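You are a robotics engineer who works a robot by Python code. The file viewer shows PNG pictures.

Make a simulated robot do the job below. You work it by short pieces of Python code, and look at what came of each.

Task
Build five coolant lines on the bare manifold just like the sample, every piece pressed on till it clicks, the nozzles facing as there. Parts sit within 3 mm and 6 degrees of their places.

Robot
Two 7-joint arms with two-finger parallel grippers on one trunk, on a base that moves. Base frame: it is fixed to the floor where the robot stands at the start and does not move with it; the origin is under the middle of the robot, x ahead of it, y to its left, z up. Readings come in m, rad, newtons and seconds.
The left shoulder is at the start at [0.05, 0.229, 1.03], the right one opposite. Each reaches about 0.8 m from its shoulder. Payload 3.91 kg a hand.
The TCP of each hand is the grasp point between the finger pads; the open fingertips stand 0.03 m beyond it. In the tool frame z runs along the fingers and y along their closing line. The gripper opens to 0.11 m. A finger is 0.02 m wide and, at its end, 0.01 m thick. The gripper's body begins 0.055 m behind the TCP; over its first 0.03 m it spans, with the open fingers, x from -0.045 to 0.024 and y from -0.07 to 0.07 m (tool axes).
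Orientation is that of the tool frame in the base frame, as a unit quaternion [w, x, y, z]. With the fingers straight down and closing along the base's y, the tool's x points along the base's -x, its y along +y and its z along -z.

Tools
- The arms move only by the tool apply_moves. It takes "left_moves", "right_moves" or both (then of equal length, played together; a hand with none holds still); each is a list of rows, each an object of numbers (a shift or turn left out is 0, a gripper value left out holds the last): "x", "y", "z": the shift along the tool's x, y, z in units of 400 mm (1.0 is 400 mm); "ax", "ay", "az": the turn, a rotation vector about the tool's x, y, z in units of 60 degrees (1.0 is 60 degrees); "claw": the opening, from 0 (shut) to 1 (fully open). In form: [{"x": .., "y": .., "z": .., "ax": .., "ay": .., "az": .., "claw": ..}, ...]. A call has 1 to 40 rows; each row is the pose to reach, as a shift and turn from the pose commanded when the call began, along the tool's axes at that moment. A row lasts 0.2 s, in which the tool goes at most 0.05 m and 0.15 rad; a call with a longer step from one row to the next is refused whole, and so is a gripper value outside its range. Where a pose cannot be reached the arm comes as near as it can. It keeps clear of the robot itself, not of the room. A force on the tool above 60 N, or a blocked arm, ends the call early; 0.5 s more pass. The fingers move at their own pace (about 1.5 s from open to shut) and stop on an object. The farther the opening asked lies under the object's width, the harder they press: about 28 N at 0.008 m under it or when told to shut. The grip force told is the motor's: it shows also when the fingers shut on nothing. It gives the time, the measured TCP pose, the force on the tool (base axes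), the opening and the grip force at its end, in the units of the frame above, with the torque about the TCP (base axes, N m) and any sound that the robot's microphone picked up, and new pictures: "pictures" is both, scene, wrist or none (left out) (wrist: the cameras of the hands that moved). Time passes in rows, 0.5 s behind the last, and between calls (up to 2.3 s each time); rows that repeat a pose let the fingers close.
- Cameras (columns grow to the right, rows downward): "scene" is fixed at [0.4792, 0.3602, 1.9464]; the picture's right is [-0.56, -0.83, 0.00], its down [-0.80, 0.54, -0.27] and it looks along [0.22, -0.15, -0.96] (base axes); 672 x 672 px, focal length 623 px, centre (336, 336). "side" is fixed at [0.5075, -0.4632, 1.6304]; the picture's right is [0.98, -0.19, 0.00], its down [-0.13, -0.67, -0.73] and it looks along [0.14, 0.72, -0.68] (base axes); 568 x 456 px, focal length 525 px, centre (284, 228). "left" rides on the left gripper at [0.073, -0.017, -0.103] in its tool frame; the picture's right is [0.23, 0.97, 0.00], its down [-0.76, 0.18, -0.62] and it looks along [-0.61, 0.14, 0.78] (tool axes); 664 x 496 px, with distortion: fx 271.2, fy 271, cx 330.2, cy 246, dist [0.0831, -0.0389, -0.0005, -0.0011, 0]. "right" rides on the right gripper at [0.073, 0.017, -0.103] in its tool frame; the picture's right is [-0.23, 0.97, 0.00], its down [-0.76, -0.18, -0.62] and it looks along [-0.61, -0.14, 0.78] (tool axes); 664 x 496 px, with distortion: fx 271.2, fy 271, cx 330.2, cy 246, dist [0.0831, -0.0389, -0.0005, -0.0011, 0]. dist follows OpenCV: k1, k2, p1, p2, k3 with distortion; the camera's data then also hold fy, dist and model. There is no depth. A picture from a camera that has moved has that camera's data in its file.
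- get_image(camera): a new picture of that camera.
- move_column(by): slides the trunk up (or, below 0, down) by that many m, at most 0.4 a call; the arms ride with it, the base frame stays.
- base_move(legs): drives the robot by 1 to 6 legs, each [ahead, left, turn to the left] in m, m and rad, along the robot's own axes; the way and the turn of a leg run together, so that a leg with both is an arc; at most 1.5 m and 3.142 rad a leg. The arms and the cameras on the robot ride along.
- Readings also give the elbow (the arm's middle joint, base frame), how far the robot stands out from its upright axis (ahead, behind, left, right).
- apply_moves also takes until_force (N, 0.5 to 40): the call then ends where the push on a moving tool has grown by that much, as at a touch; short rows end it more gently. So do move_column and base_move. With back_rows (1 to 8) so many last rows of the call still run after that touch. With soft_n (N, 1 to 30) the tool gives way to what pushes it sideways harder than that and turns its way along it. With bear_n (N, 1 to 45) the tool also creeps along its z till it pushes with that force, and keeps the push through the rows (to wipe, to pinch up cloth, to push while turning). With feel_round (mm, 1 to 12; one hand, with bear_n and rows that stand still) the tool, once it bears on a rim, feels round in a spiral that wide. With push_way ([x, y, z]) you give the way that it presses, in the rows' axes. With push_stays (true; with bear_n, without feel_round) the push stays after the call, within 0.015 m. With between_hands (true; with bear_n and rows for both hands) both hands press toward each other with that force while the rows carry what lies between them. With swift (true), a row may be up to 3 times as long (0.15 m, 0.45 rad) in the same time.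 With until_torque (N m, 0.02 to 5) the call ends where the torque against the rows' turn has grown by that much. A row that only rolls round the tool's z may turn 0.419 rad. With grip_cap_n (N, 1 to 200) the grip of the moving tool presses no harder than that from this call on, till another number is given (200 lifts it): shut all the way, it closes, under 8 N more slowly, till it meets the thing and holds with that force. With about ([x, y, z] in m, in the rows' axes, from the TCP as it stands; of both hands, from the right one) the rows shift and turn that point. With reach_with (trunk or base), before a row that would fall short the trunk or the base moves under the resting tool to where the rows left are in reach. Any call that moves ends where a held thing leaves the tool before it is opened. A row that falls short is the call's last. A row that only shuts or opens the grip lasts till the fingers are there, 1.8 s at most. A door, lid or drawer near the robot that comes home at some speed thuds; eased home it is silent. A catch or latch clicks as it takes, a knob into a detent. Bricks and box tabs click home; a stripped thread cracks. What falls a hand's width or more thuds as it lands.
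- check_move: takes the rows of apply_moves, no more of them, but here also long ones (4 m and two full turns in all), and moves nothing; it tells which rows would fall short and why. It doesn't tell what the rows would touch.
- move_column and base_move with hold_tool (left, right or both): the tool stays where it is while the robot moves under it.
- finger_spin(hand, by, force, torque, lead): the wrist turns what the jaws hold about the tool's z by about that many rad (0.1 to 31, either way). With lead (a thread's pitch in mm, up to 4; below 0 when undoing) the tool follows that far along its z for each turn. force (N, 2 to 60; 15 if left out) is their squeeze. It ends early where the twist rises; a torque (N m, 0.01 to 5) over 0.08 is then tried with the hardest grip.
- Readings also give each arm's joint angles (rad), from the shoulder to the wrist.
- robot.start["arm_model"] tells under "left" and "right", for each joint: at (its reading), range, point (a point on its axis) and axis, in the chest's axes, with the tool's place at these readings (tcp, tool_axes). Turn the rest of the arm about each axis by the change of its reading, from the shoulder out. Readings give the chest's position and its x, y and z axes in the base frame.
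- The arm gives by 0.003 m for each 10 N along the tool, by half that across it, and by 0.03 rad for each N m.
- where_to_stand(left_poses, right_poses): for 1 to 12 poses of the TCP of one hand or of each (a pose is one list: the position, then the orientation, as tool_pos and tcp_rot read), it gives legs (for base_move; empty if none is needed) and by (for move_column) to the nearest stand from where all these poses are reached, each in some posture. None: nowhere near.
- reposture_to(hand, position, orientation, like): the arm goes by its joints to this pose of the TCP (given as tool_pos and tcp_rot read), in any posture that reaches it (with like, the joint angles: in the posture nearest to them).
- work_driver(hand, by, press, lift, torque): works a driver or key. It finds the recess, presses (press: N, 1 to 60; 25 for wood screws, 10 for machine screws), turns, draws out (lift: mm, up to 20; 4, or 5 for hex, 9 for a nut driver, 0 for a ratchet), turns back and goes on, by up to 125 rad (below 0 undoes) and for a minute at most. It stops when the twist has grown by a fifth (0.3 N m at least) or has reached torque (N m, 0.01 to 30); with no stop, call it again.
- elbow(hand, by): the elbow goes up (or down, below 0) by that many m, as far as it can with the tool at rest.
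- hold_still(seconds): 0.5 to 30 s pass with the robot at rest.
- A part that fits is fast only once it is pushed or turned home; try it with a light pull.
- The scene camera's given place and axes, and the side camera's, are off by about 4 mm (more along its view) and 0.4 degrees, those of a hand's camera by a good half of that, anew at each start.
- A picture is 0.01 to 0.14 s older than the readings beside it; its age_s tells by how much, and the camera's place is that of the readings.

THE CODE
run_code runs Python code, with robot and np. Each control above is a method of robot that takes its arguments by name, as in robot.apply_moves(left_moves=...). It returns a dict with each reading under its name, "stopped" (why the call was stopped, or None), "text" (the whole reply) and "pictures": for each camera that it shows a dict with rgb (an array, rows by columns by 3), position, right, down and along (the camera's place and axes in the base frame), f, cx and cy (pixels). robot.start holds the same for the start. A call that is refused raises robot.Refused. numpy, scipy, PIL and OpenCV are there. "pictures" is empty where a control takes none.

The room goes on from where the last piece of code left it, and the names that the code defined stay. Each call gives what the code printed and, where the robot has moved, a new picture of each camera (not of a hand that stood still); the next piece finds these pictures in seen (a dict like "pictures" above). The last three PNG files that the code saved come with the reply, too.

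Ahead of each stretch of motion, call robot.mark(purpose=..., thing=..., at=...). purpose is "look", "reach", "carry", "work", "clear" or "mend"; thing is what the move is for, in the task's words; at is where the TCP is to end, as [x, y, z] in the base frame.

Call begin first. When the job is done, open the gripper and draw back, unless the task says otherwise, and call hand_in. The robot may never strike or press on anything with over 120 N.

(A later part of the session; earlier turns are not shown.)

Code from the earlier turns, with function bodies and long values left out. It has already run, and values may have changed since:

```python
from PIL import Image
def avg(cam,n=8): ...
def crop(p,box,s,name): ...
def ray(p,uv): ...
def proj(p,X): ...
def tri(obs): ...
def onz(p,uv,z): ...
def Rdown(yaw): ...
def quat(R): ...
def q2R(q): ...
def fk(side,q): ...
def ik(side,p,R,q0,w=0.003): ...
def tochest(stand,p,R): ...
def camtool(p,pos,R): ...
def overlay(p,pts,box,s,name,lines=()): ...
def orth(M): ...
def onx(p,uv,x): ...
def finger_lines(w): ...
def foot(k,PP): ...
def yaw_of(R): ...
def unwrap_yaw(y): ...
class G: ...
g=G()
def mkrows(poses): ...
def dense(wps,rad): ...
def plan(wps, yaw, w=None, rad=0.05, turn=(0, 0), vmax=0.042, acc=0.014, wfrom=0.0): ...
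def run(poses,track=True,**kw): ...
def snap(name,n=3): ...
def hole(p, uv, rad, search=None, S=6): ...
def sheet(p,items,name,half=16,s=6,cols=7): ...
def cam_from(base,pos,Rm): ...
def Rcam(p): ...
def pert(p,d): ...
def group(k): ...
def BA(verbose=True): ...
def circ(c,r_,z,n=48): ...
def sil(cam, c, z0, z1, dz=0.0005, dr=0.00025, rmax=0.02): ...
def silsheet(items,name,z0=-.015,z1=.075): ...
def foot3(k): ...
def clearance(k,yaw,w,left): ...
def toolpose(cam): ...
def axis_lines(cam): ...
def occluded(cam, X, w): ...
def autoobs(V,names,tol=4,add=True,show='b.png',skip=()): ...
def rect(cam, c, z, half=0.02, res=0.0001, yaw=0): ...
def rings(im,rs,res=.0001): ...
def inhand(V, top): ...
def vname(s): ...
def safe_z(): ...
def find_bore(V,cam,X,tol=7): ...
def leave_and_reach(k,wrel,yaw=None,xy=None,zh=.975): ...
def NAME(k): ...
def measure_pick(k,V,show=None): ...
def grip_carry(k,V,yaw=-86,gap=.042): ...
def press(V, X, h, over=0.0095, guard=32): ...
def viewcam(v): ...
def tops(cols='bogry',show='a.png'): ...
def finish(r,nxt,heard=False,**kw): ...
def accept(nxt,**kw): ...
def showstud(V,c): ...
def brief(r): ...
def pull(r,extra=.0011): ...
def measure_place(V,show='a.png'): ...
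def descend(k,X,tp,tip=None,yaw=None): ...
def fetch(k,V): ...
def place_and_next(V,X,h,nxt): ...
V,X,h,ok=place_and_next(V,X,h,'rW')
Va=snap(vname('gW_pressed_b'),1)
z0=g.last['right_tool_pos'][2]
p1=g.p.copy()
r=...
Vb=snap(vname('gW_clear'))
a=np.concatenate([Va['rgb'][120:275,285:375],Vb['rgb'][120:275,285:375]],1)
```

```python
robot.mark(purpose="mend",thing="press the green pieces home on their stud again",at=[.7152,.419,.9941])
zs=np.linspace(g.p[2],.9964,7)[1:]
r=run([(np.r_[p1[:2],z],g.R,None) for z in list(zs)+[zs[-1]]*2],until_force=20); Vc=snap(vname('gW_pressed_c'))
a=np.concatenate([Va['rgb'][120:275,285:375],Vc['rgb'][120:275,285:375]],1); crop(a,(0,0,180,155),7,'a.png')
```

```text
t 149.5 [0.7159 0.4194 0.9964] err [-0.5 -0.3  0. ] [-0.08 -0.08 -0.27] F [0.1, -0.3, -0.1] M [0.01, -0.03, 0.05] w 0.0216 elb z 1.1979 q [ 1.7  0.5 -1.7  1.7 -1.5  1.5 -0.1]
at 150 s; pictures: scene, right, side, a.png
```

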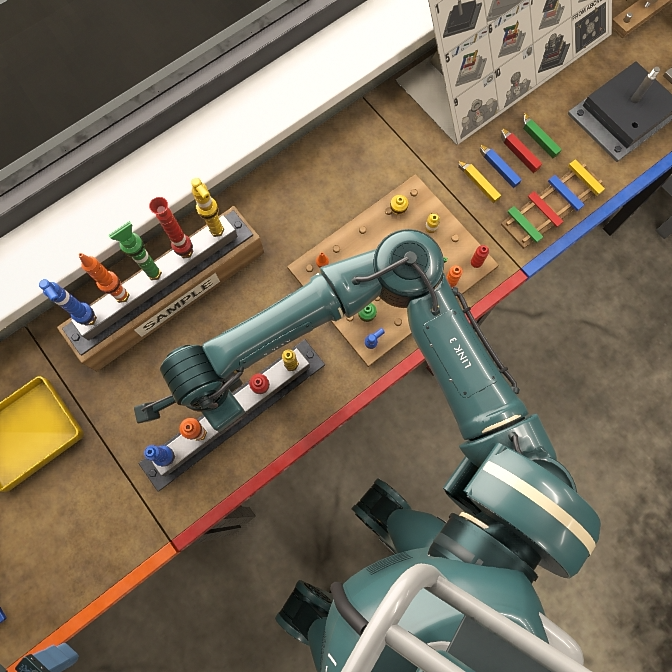

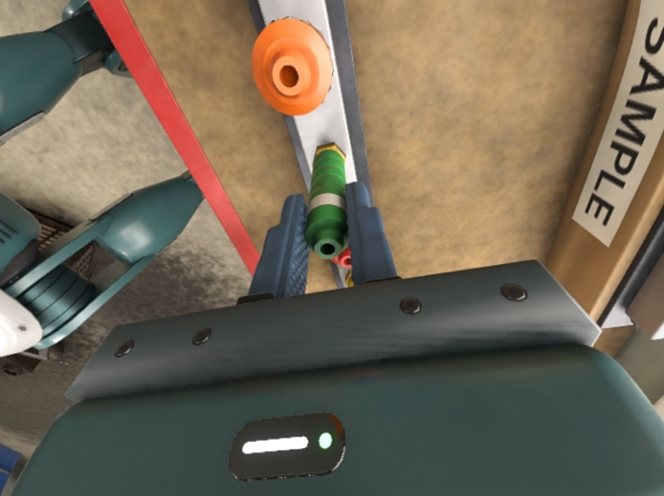

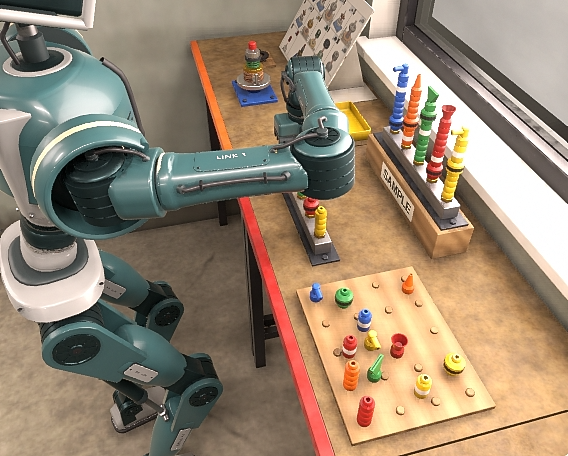

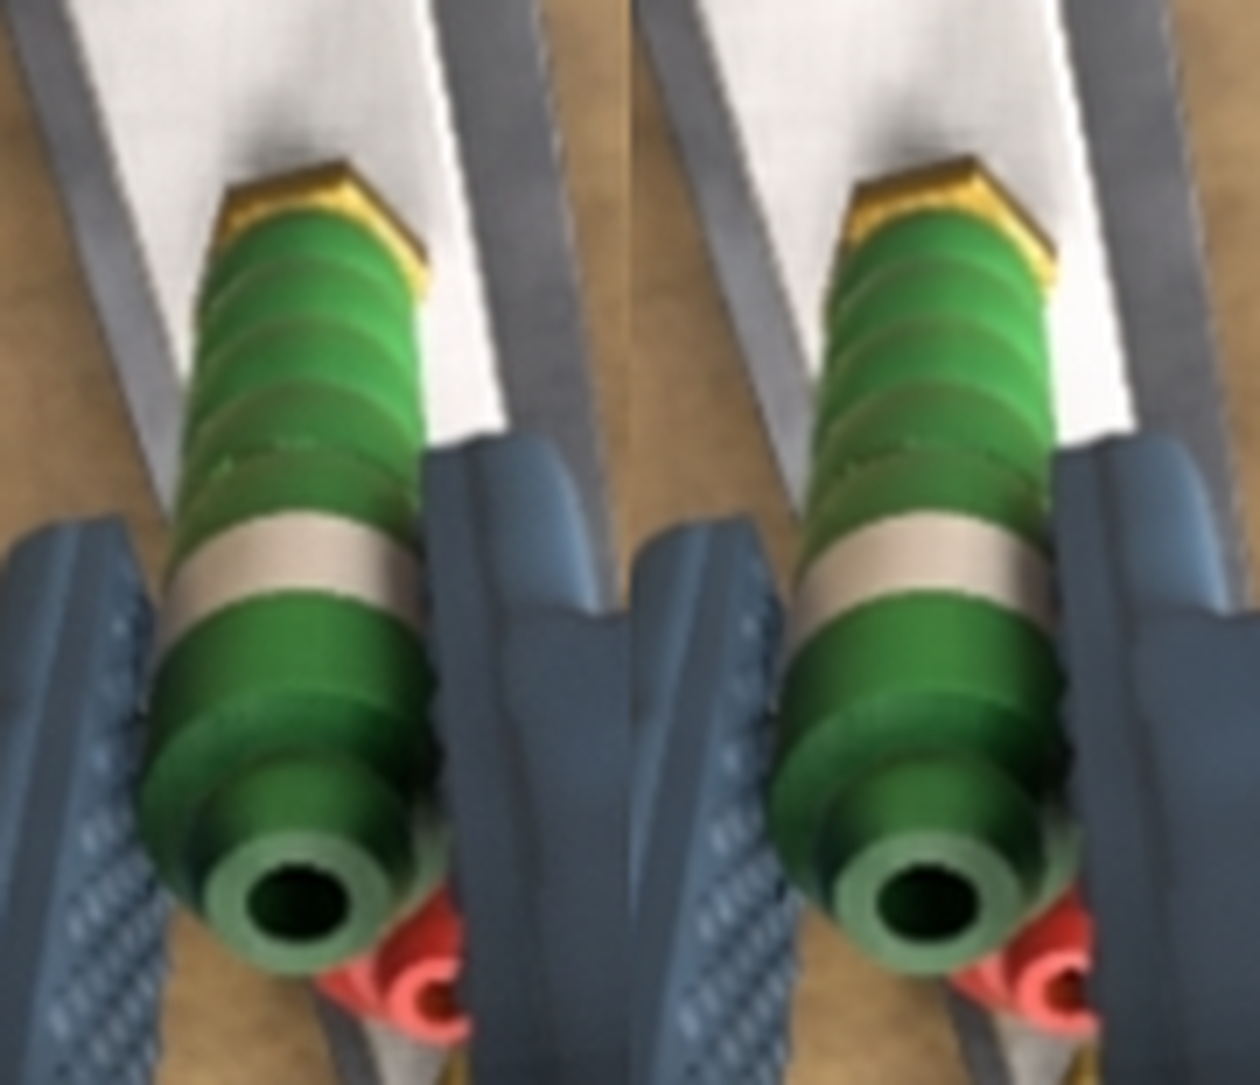

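```python
def MJ(r,L):
    F=np.array(r['right_wrist_force']); M=np.array(r['right_moment']); return (M+np.cross([0,0,L],F))[:2].round(2)
zs=[.9945,.9927,.991,.991,.991]
r=run([(np.r_[p1[:2],z],g.R,None) for z in zs],until_force=20); print(MJ(r,.088))
```

```text
t 150.7 [0.7156 0.4192 0.9943] err [-0.8 -0.5  3.3] [ 0.01 -0.16 -0.27] F [1.2, -0.5, 7.6] M [-0.02, 0.05, 0.02] w 0.0216 elb z 1.2006 q [ 1.7  0.5 -1.7  1.7 -1.5  1.5 -0.1]
[0.02 0.16]
at 151 s; pictures: scene, side
```

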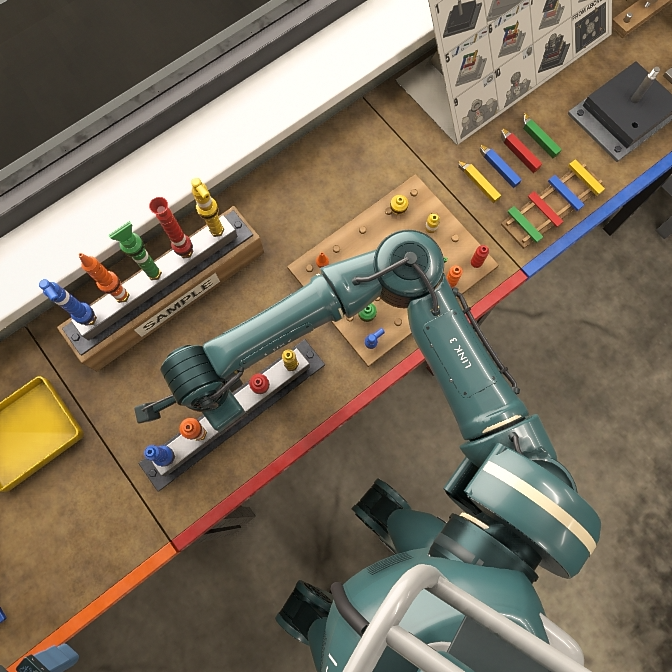

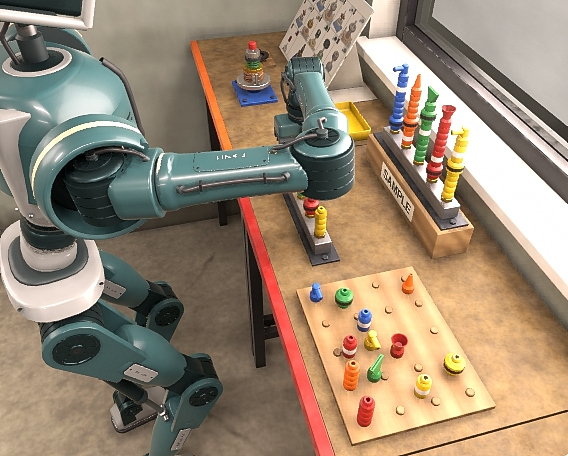

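```python
for i in range(5):
    r=run([(g.p-(0,0,.0015),g.R,None)]*3); print(MJ(r,.088))
    if 'heard' in r['text'] or r['right_wrist_force'][2]>24: break
```

```text
t 151.4 [0.7154 0.4191 0.9943] err [-1.  -0.6  4.8] [ 0.1  -0.4  -0.19] F [1.6, 0.0, 10.7] M [0.01, 0.03, 0.0] w 0.0216 elb z 1.2006 q [ 1.7  0.5 -1.7  1.7 -1.5  1.5 -0.1]
[0.01 0.17]
t 152.1 [0.7153 0.4191 0.9943] err [-1.1 -0.6  6.3] [ 0.1  -0.4  -0.19] F [1.6, 0.1, 13.2] M [0.0, 0.04, -0.02] w 0.0216 elb z 1.2006 q [ 1.7  0.5 -1.7  1.7 -1.5  1.5 -0.1]
[-0.01  0.18]
t 152.8 [0.7152 0.4191 0.9943] err [-1.2 -0.6  7.8] [ 0.1  -0.56 -0.19] F [0.5, -0.1, 18.6] M [-0.08, 0.07, -0.02] w 0.0216 elb z 1.1951 q [ 1.7  0.5 -1.7  1.7 -1.5  1.5 -0.1]
[-0.07  0.11]
t 153.5 [0.7154 0.4194 0.9943] err [-1.  -0.3  9.3] [-0.15 -0.33 -0.35] F [-0.3, -2.0, 19.2] M [-0.13, 0.12, 0.05] w 0.0216 elb z 1.1948 q [ 1.7  0.5 -1.7  1.7 -1.5  1.5 -0.1]
[0.05 0.09]
t 154.2 [0.7152 0.4193 0.9943] err [-1.2 -0.4 10.8] [ 0.02 -0.49 -0.27] F [0.9, -1.5, 22.2] M [-0.13, 0.08, -0.03] w 0.0216 elb z 1.1965 q [ 1.7  0.5 -1.7  1.7 -1.5  1.5 -0.1]
[0.   0.16]
at 154 s; pictures: scene, side
```

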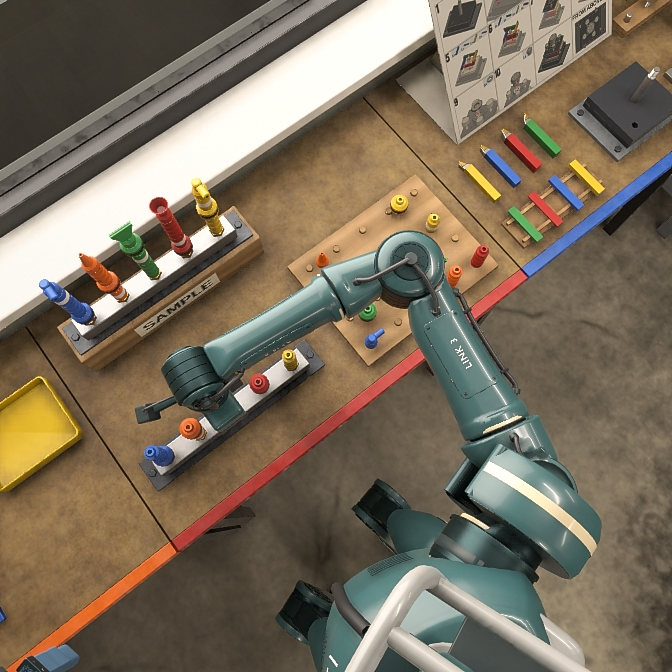

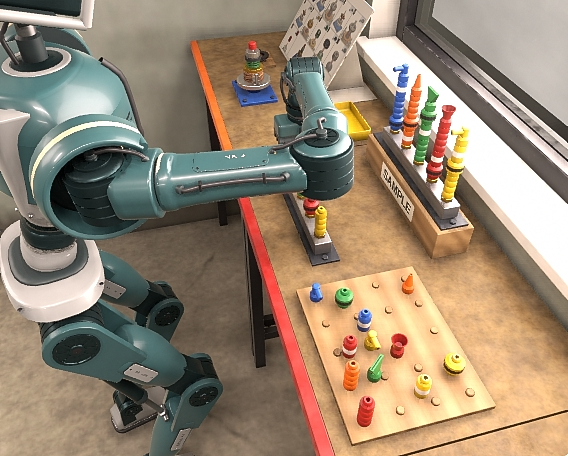

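```python
for i in range(4):
    r=run([(g.p-(0,0,.0015),g.R,None)]*3); print(MJ(r,.088))
    if 'heard' in r['text'] or r['right_wrist_force'][2]>31: break
Vd=snap(vname('gW_pressed_d')); print(inhand(Vd,g.hold['top']))
a=np.concatenate([Va['rgb'][120:275,285:375],Vd['rgb'][120:275,285:375]],1); crop(a,(0,0,180,155),7,'a.png')
```

```text
t 154.9 [0.7153 0.4195 0.9943] err [-1.1 -0.2 12.3] [-0.15 -0.33 -0.27] F [-0.8, -3.3, 24.5] M [-0.22, 0.14, -0.01] w 0.0216 elb z 1.1977 q [ 1.7  0.5 -1.7  1.7 -1.5  1.5 -0.1]
[0.07 0.07]
t 155.6 [0.7151 0.4194 0.9943] err [-1.3 -0.3 13.8] [ 0.02 -0.49 -0.27] F [0.0, -2.7, 26.4] M [-0.21, 0.13, 0.01] w 0.0216 elb z 1.1977 q [ 1.7  0.5 -1.7  1.7 -1.5  1.5 -0.1]
[0.03 0.13]
t 156.3 [0.7152 0.4194 0.9942] err [-1.2 -0.3 15.2] [ 0.1  -0.56 -0.27] F [0.9, -2.1, 30.6] M [-0.17, 0.06, -0.02] w 0.0216 elb z 1.1977 q [ 1.7  0.5 -1.7  1.7 -1.5  1.5 -0.1]
[0.01 0.14]
t 157.0 [0.7153 0.4194 0.9942] err [-1.1 -0.3 16.7] [ 0.1  -0.56 -0.27] F [0.5, -2.7, 32.5] M [-0.25, 0.13, -0.02] w 0.0216 elb z 1.1977 q [ 1.7  0.5 -1.7  1.7 -1.5  1.5 -0.1]
[-0.01  0.17]
(array([-0.00126534,  0.00017146, -0.00776954]), array([327.99316712, 249.14870645]), np.float64(1.0431917952851344))
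at 157 s; pictures: scene, side, a.png
```

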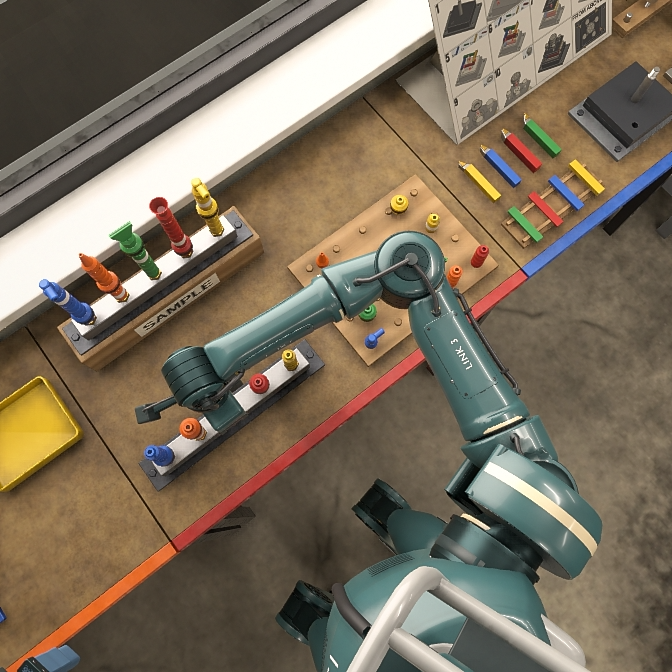

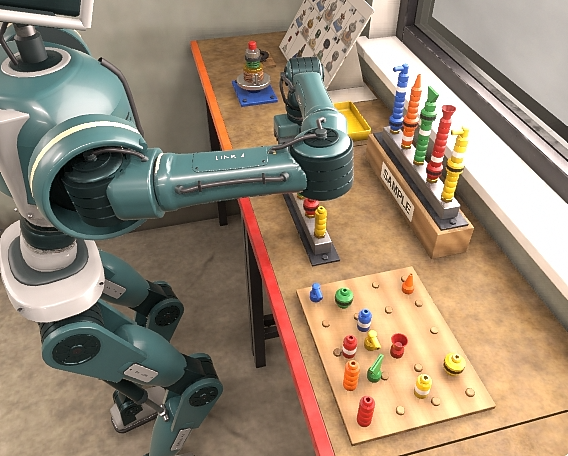

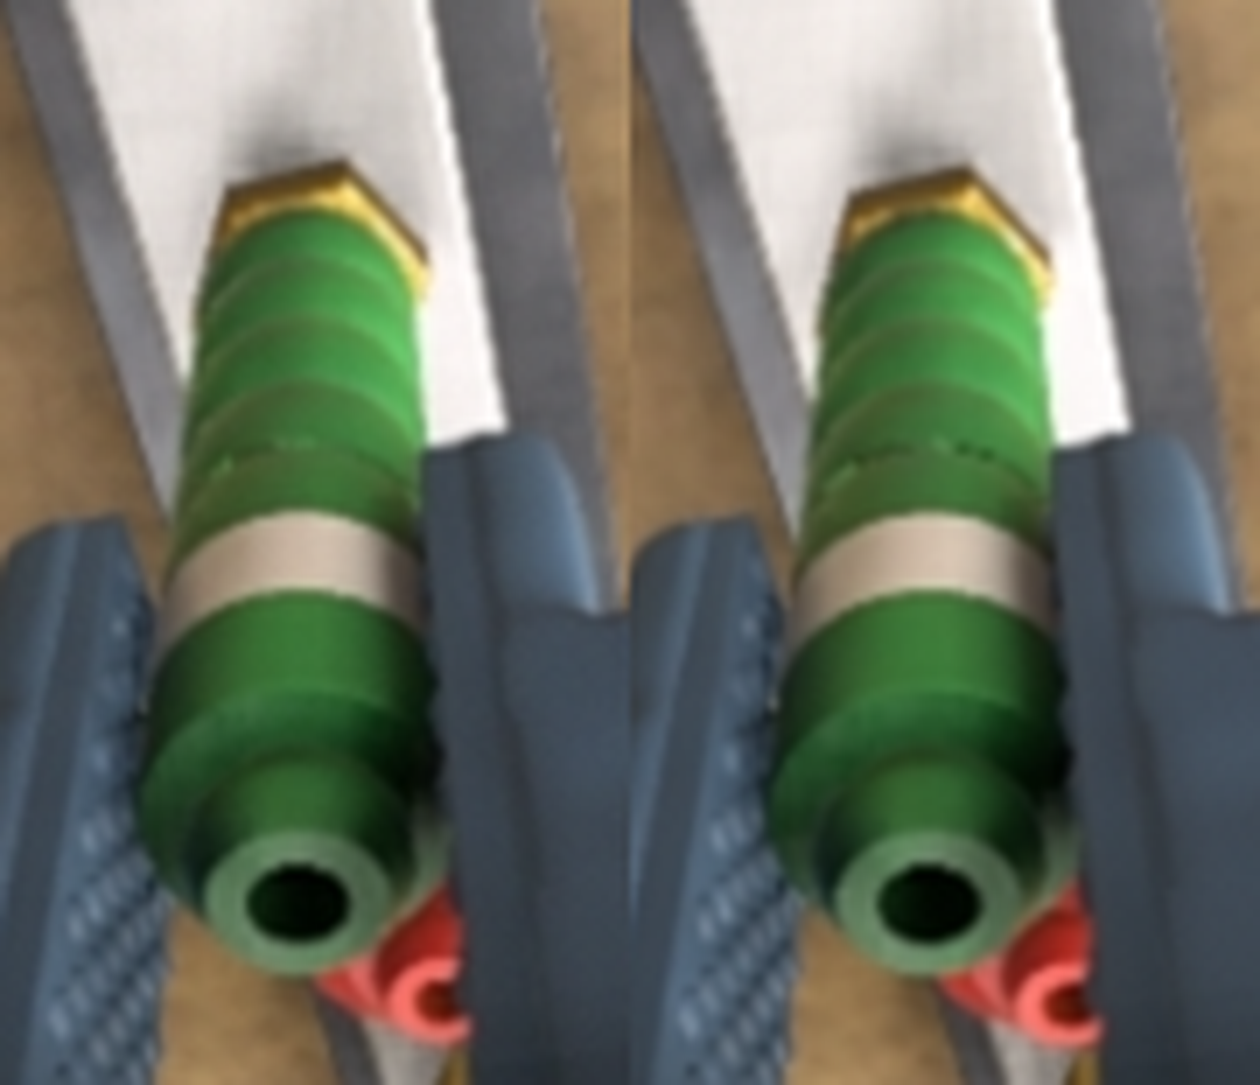

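```python
p0=g.p.copy(); z0=r['right_tool_pos'][2]
r=run([(p0+(0,0,d),g.R,None) for d in(.007,.013,.017,.0185,.0194,.0194,.0194)]); print('rise',r['right_tool_pos'][2]-z0,MJ(r,.088))
Ve=snap(vname('gW_pressed_e'))
VW={v['name']:v for v in g.views}
VgL=[v for v in g.views if v['name'].startswith('gL_pressed')][0]; Vov=[v for v in g.views if v['name'].startswith('gW_over')][0]; Vp1=[v for v in g.views if v['name'].startswith('gW_pressed')][0]
m=g.port['g']
ims=[rings(rect(viewcam(v),m,.9015,yaw=4,half=.018,res=.0001),[.011]) for v in(VgL,Vov,Vp1,Va,Vd,Ve)]
Image.fromarray(np.concatenate([np.concatenate(ims[:3],1),np.concatenate(ims[3:],1)],0)).save('a.png')
```

```text
t 158.5 [0.7159 0.419  0.997 ] err [-0.5 -0.7  0.1] [ 0.1  -0.4  -0.35] F [1.8, 1.3, 0.0] M [0.11, -0.11, -0.01] w 0.0216 elb z 1.1993 q [ 1.7  0.5 -1.7  1.7 -1.5  1.5 -0.1]
rise 0.0028000000000000247 [-0.    0.05]
at 159 s; pictures: scene, side, a.png
```

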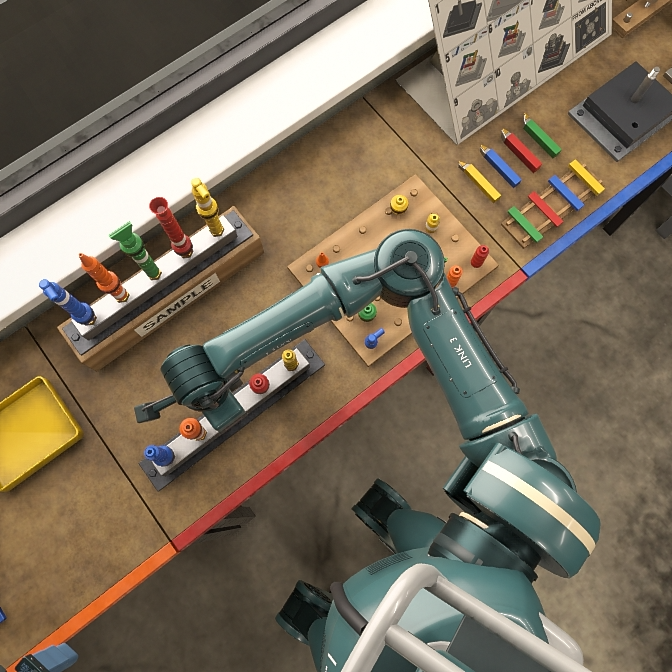

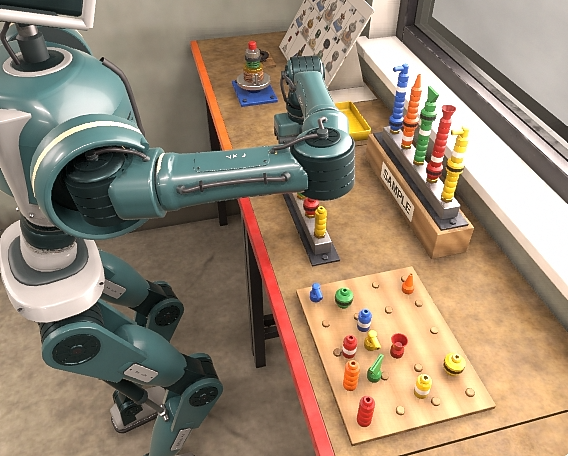

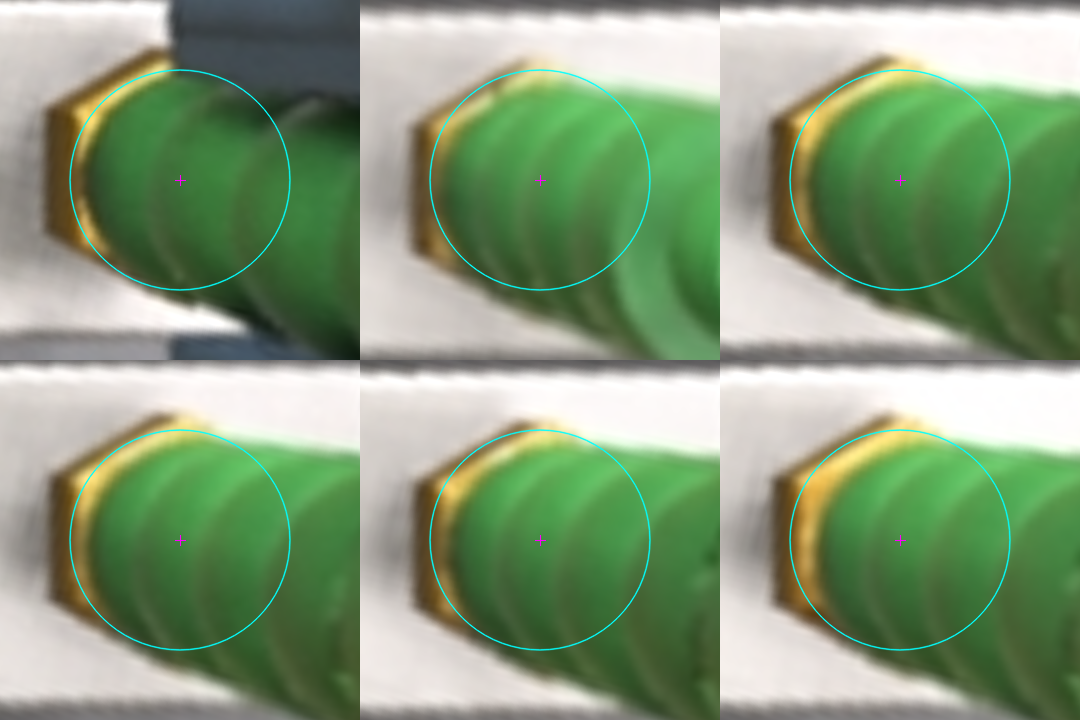

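```python
robot.mark(purpose="mend",thing="grip the long green piece itself",at=[.7163,.4190,.955])
p2=np.r_[p1[:2]+(.0005,.0002),.9946]
r=run([(p2,g.R,None),(p2,g.R,None),(p2,g.R,.034)])
r=run(plan([np.r_[p2[:2],.9556]],-86,acc=.01)); V=snap(vname('gL_regrip'))
cam=viewcam(V); tp,tR=toolpose(cam); print(tp)
overlay(cam,[np.r_[g.port['g'][:2],.9015]],(260,140,400,310),6,'a.png',axis_lines(cam))
Image.fromarray(rings(rect(cam,g.port['g'],.9015,yaw=4,half=.03,res=.0001),[.011])).save('b.png')
```

```text
t 159.4 [0.7164 0.4191 0.9953] err [-0.5 -0.8  0.7] [ 0.01 -0.32 -0.35] F [-0.3, -0.6, 0.0] M [0.0, 0.02, -0.03] w 0.0339 elb z 1.2004 q [ 1.7  0.5 -1.7  1.7 -1.5  1.5 -0.1]
t 160.5 [0.7166 0.4196 0.954 ] err [-0.3 -0.3 -1.6] [ 0.01 -0.32 -0.35] F [-0.8, -0.4, -0.6] M [0.0, 0.02, -0.01] w 0.0339 elb z 1.1779 q [ 1.6  0.5 -1.7  1.7 -1.6  1.5 -0.1]
[0.71602983 0.41917706 0.95462076]
at 161 s; pictures: scene, right, side, a.png, b.png
```

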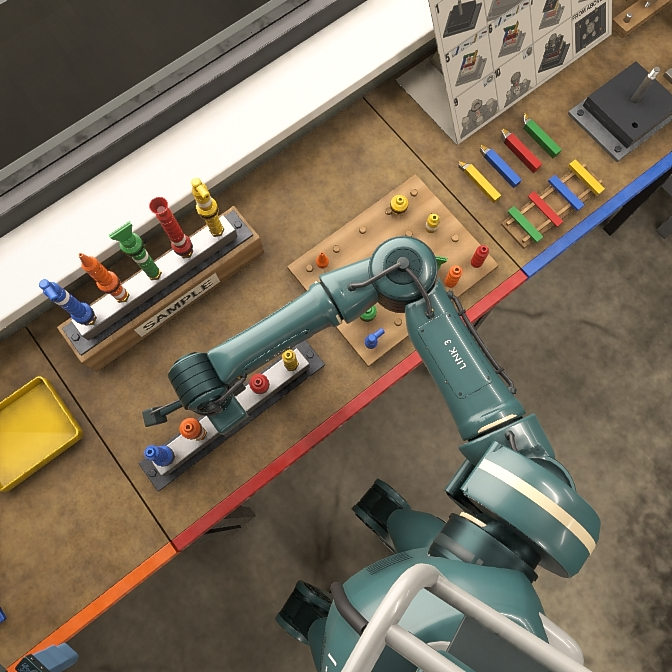

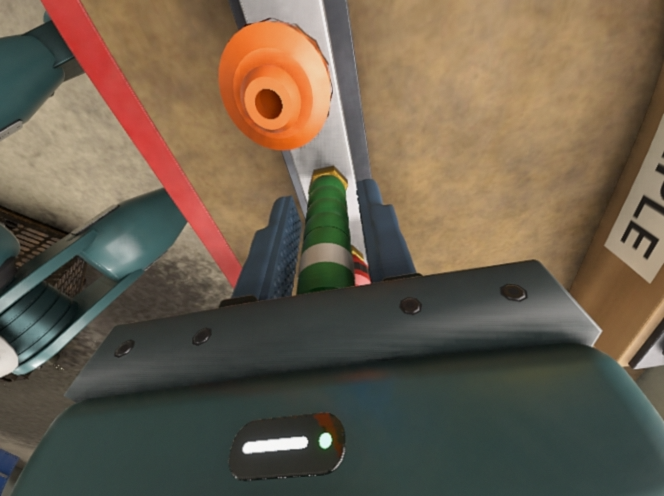

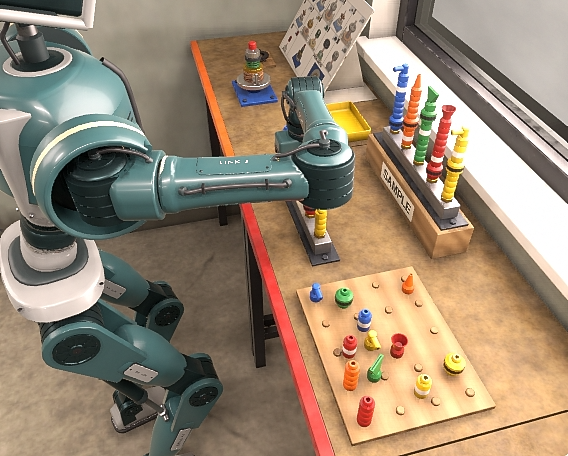

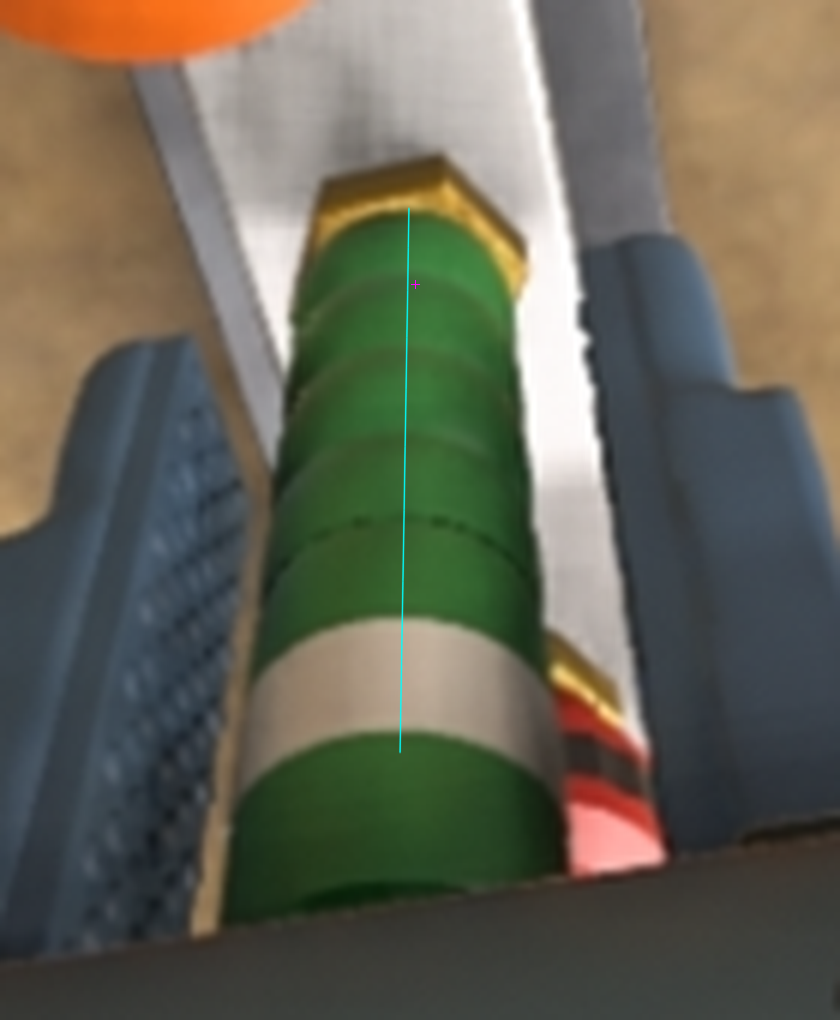

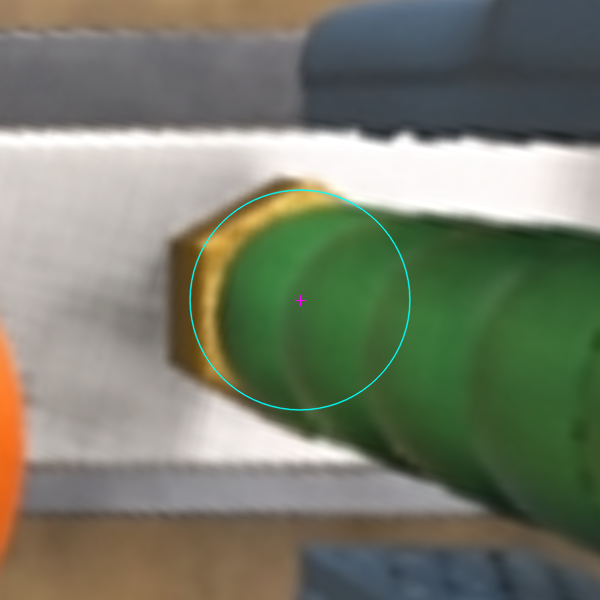

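```python
robot.mark(purpose="mend",thing="press the long green piece home again",at=[.7163,.4190,.953])
r=run([(g.p,g.R,0.0)]); print(MJ(r,.048)); z0=r['right_tool_pos'][2]; p0=g.p.copy()
r=run([(p0-(0,0,d),g.R,None) for d in(.003,.006,.009,.0115,.0115,.0115)],until_force=32); print(MJ(r,.048),'sunk',z0-r['right_tool_pos'][2])
V=snap(vname('gL_pressed_b')); Image.fromarray(rings(rect(viewcam(V),g.port['g'],.9015,yaw=4,half=.03,res=.0001),[.011])).save('b.png')
```

```text
t 161.3 [0.7166 0.4197 0.9541] err [-0.3 -0.2 -1.5] [ 0.01 -0.32 -0.35] F [0.4, 0.0, 0.0] M [0.0, 0.02, -0.01] w 0.0216 elb z 1.1779 q [ 1.6  0.5 -1.7  1.7 -1.6  1.5 -0.1]
[0.   0.04]
t 162.7 [0.7162 0.4197 0.9543] err [-0.7 -0.2 10.2] [ 0.17 -0.32 -0.44] F [0.6, -1.6, 20.1] M [-0.15, 0.14, -0.01] w 0.0216 elb z 1.1782 q [ 1.6  0.5 -1.7  1.7 -1.6  1.5 -0.1]
  >> heard: snap
[-0.07  0.17] sunk -0.000200000000000089
at 163 s; pictures: scene, right, side, b.png
```

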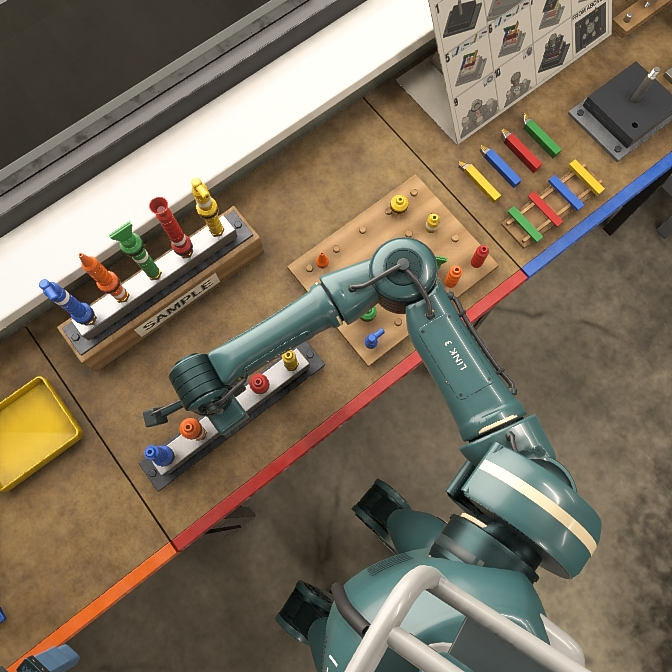

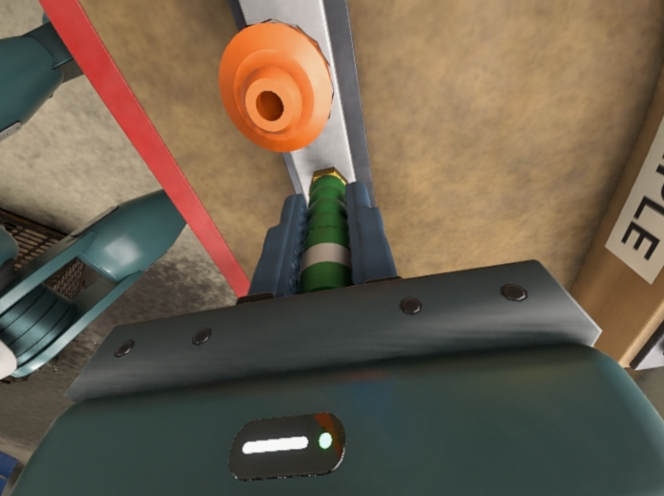

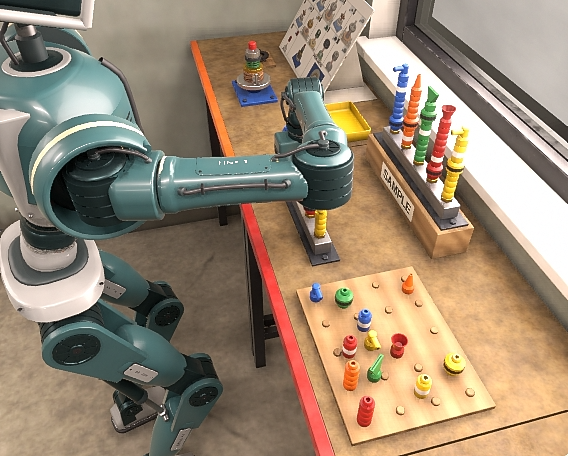

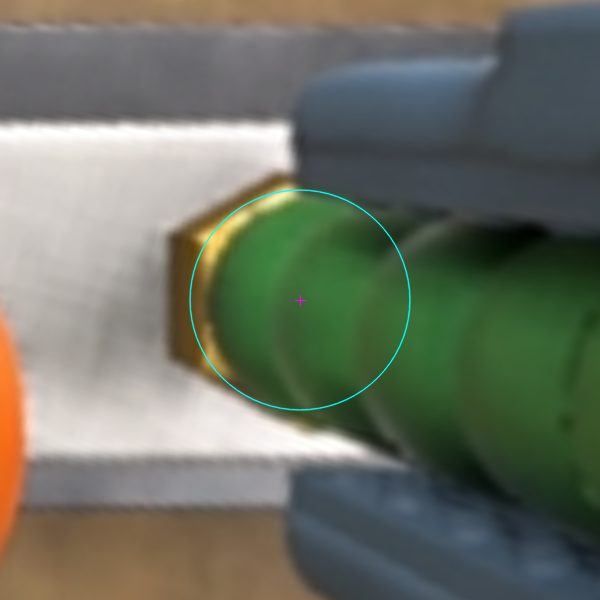

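```python
import time
def finish(r,nxt,heard=False,**kw):
    if not heard and('snap' not in r['text'] or 'pop' in r['text'] or r['stopped']): print('NO CLEAN SNAP'); return None
    z0=r['right_tool_pos'][2]; n0=len(g.log); r2=pull(r)
    if any('heard' in l[2]['text'] for l in g.log[n0:]) or r2['right_tool_pos'][2]-z0>.0015 or r2['right_wrist_force'][2]>-1.5: print('PULL UNCLEAR'); return None
    return accept(nxt,**kw)
g.hold['k']='gW'
V=finish(r,'rW')
if V is not None: X,tp,ok=measure_pick('rW',V,'a.png'); tops(show='b.png')
```

```text
t 163.8 [0.7162 0.4196 0.9543] err [-0.7 -0.3 -0.7] [ 0.09 -0.24 -0.35] F [2.4, 2.2, -0.5] M [0.03, -0.01, -0.02] w 0.0216 elb z 1.1822 q [ 1.6  0.5 -1.7  1.7 -1.6  1.4 -0.1]
t 164.5 [0.7163 0.4196 0.9543] err [-0.6 -0.3 -1.5] [ 0.01 -0.16 -0.35] F [0.2, 4.5, -0.4] M [0.03, -0.03, -0.06] w 0.0216 elb z 1.1838 q [ 1.6  0.5 -1.7  1.7 -1.6  1.4 -0.1]
rise 0.0 pull -0.4
PULL UNCLEAR
at 165 s; pictures: scene, side
```

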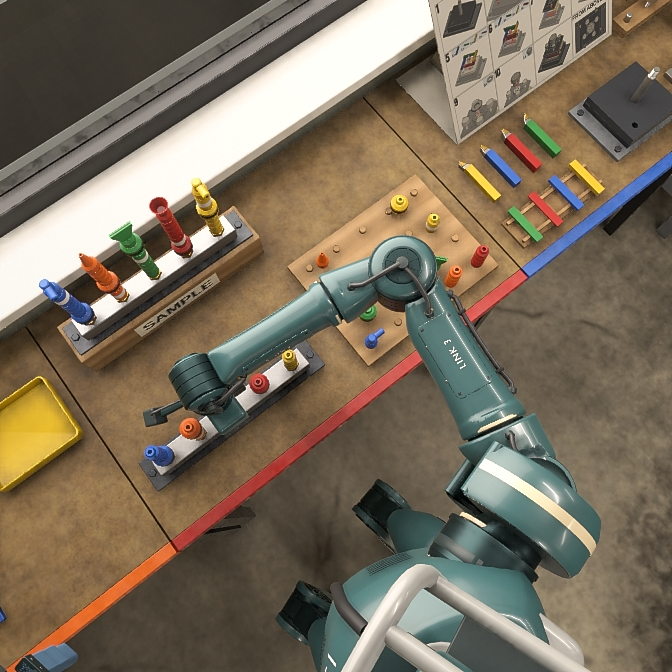

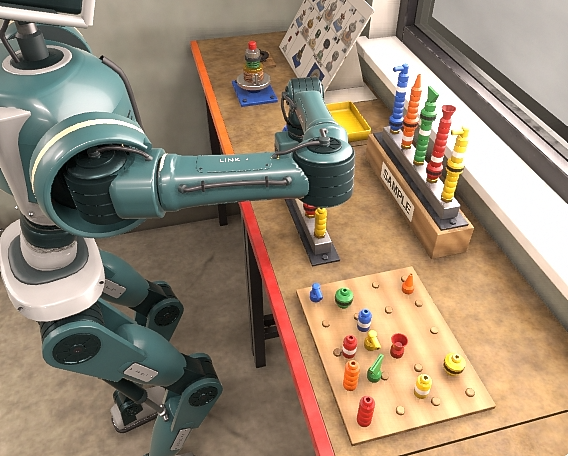

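```python
def pull(r):
    k=g.hold['k']; z0=r['right_tool_pos'][2]; up=.5*(r['right_wrist_force'][2]/2050+.0016)+.5*(z0-g.p[2]+.0026)-.0001
    robot.mark(purpose="work",thing="light pull on the "+NAME(k),at=(np.array(r['right_tool_pos'])+(0,0,.002)).round(4).tolist())
    p0=g.p.copy()
    r2=run([(p0+(0,0,d),g.R,None) for d in(up*.5,up*.85,up,up,up)])
    for i in range(2):
        if r2['right_wrist_force'][2]>-1.5 and 'heard' not in r2['text'] and r2['right_tool_pos'][2]-z0<.0015:
            r2=run([(g.p+(0,0,min(.0011,(r2['right_wrist_force'][2]+3.7)/3800)),g.R,None)]*3)
    print('rise',round((r2['right_tool_pos'][2]-z0)*1000,1),'pull',r2['right_wrist_force'][2]); return r2
z0=g.last['right_tool_pos'][2]
r2=run([(g.p+(0,0,.0012),g.R,None)]*3); print(r2['right_tool_pos'][2]-z0)
if r2['right_wrist_force'][2]<-1.5 and 'heard' not in r2['text']:
    V=accept('rW'); X,tp,ok=measure_pick('rW',V,'a.png'); tops(show='b.png')
```

```text
t 165.2 [0.7163 0.4196 0.9543] err [-0.6 -0.3 -2.7] [ 0.01 -0.16 -0.35] F [-0.4, 4.5, 0.2] M [0.04, -0.05, -0.05] w 0.0216 elb z 1.1838 q [ 1.6  0.5 -1.7  1.7 -1.6  1.4 -0.1]
0.0
at 165 s; pictures: scene, side
```

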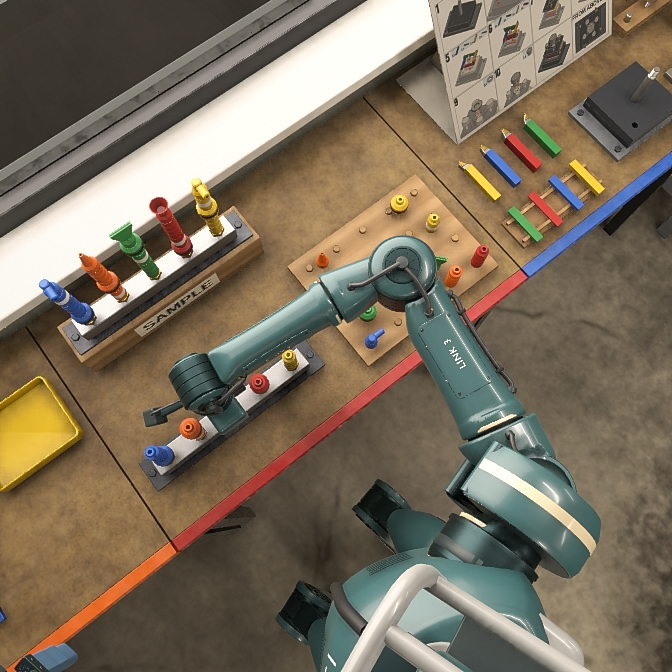

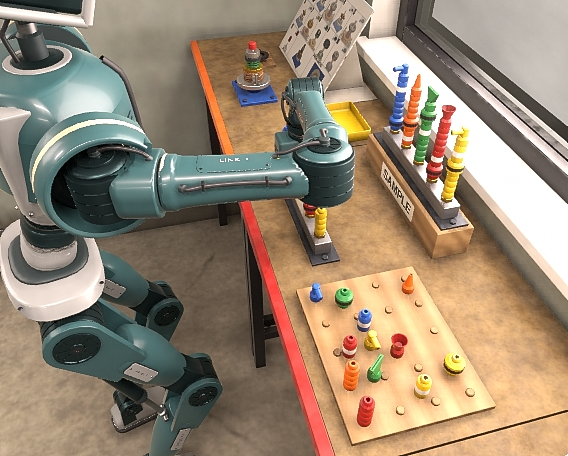

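```python
r2=run([(g.p+(0,0,.0009),g.R,None)]*3); print(r2['right_tool_pos'][2]-z0)
if r2['right_wrist_force'][2]<-1.5 and 'heard' not in r2['text']:
    V=accept('rW'); X,tp,ok=measure_pick('rW',V,'a.png'); tops(show='b.png')
```

```text
t 165.9 [0.7162 0.4196 0.9543] err [-0.7 -0.3 -3.6] [-0.07 -0.25 -0.35] F [2.6, 4.5, -2.1] M [0.04, -0.06, -0.03] w 0.0216 elb z 1.1826 q [ 1.6  0.5 -1.7  1.7 -1.6  1.4 -0.1]
0.0
t 166.9 [0.7147 0.419  0.9547] err [-2.2 -0.9 -3.2] [-0.07 -0.25 -0.35] F [-0.4, -0.3, 1.2] M [0.02, 0.01, -0.01] w 0.0348 elb z 1.1815 q [ 1.6  0.5 -1.7  1.7 -1.6  1.4 -0.1]
t 170.5 [0.7115 0.0228 0.9754] err [-2.  -0.7  0.4] [0.21 0.15 0.04] F [0.6, 0.0, 0.2] M [-0.04, 0.02, -0.01] w 0.0348 elb z 1.1697 q [ 1.6  1.7 -1.7  2.  -1.6  1.5  0.3]
rW seen - known (mm) [ 0.  -0.9  0. ] size 1.08 contrast 122 in tool [ 0.6  1.9 60.7] off [-2.7 -0.9  0.1]
b [708.3 546.2 998.7] vs expected [0.1 1.  0.9] 0.2
o [712.8 482.4 980.6] vs expected [0.3 0.6 0.7] 0.5
g [ 716.6  418.8 1006.2] vs expected [-0.2  0.5  3.4] 0.7
r [720.8 354.9 944.2] vs expected [-0.2  0.2  0.9] 0.3
y [725.3 291.  966.3] vs expected [ 0.1 -0.2  0.2] 0.1
at 171 s; pictures: scene, right, side, a.png, b.png
```

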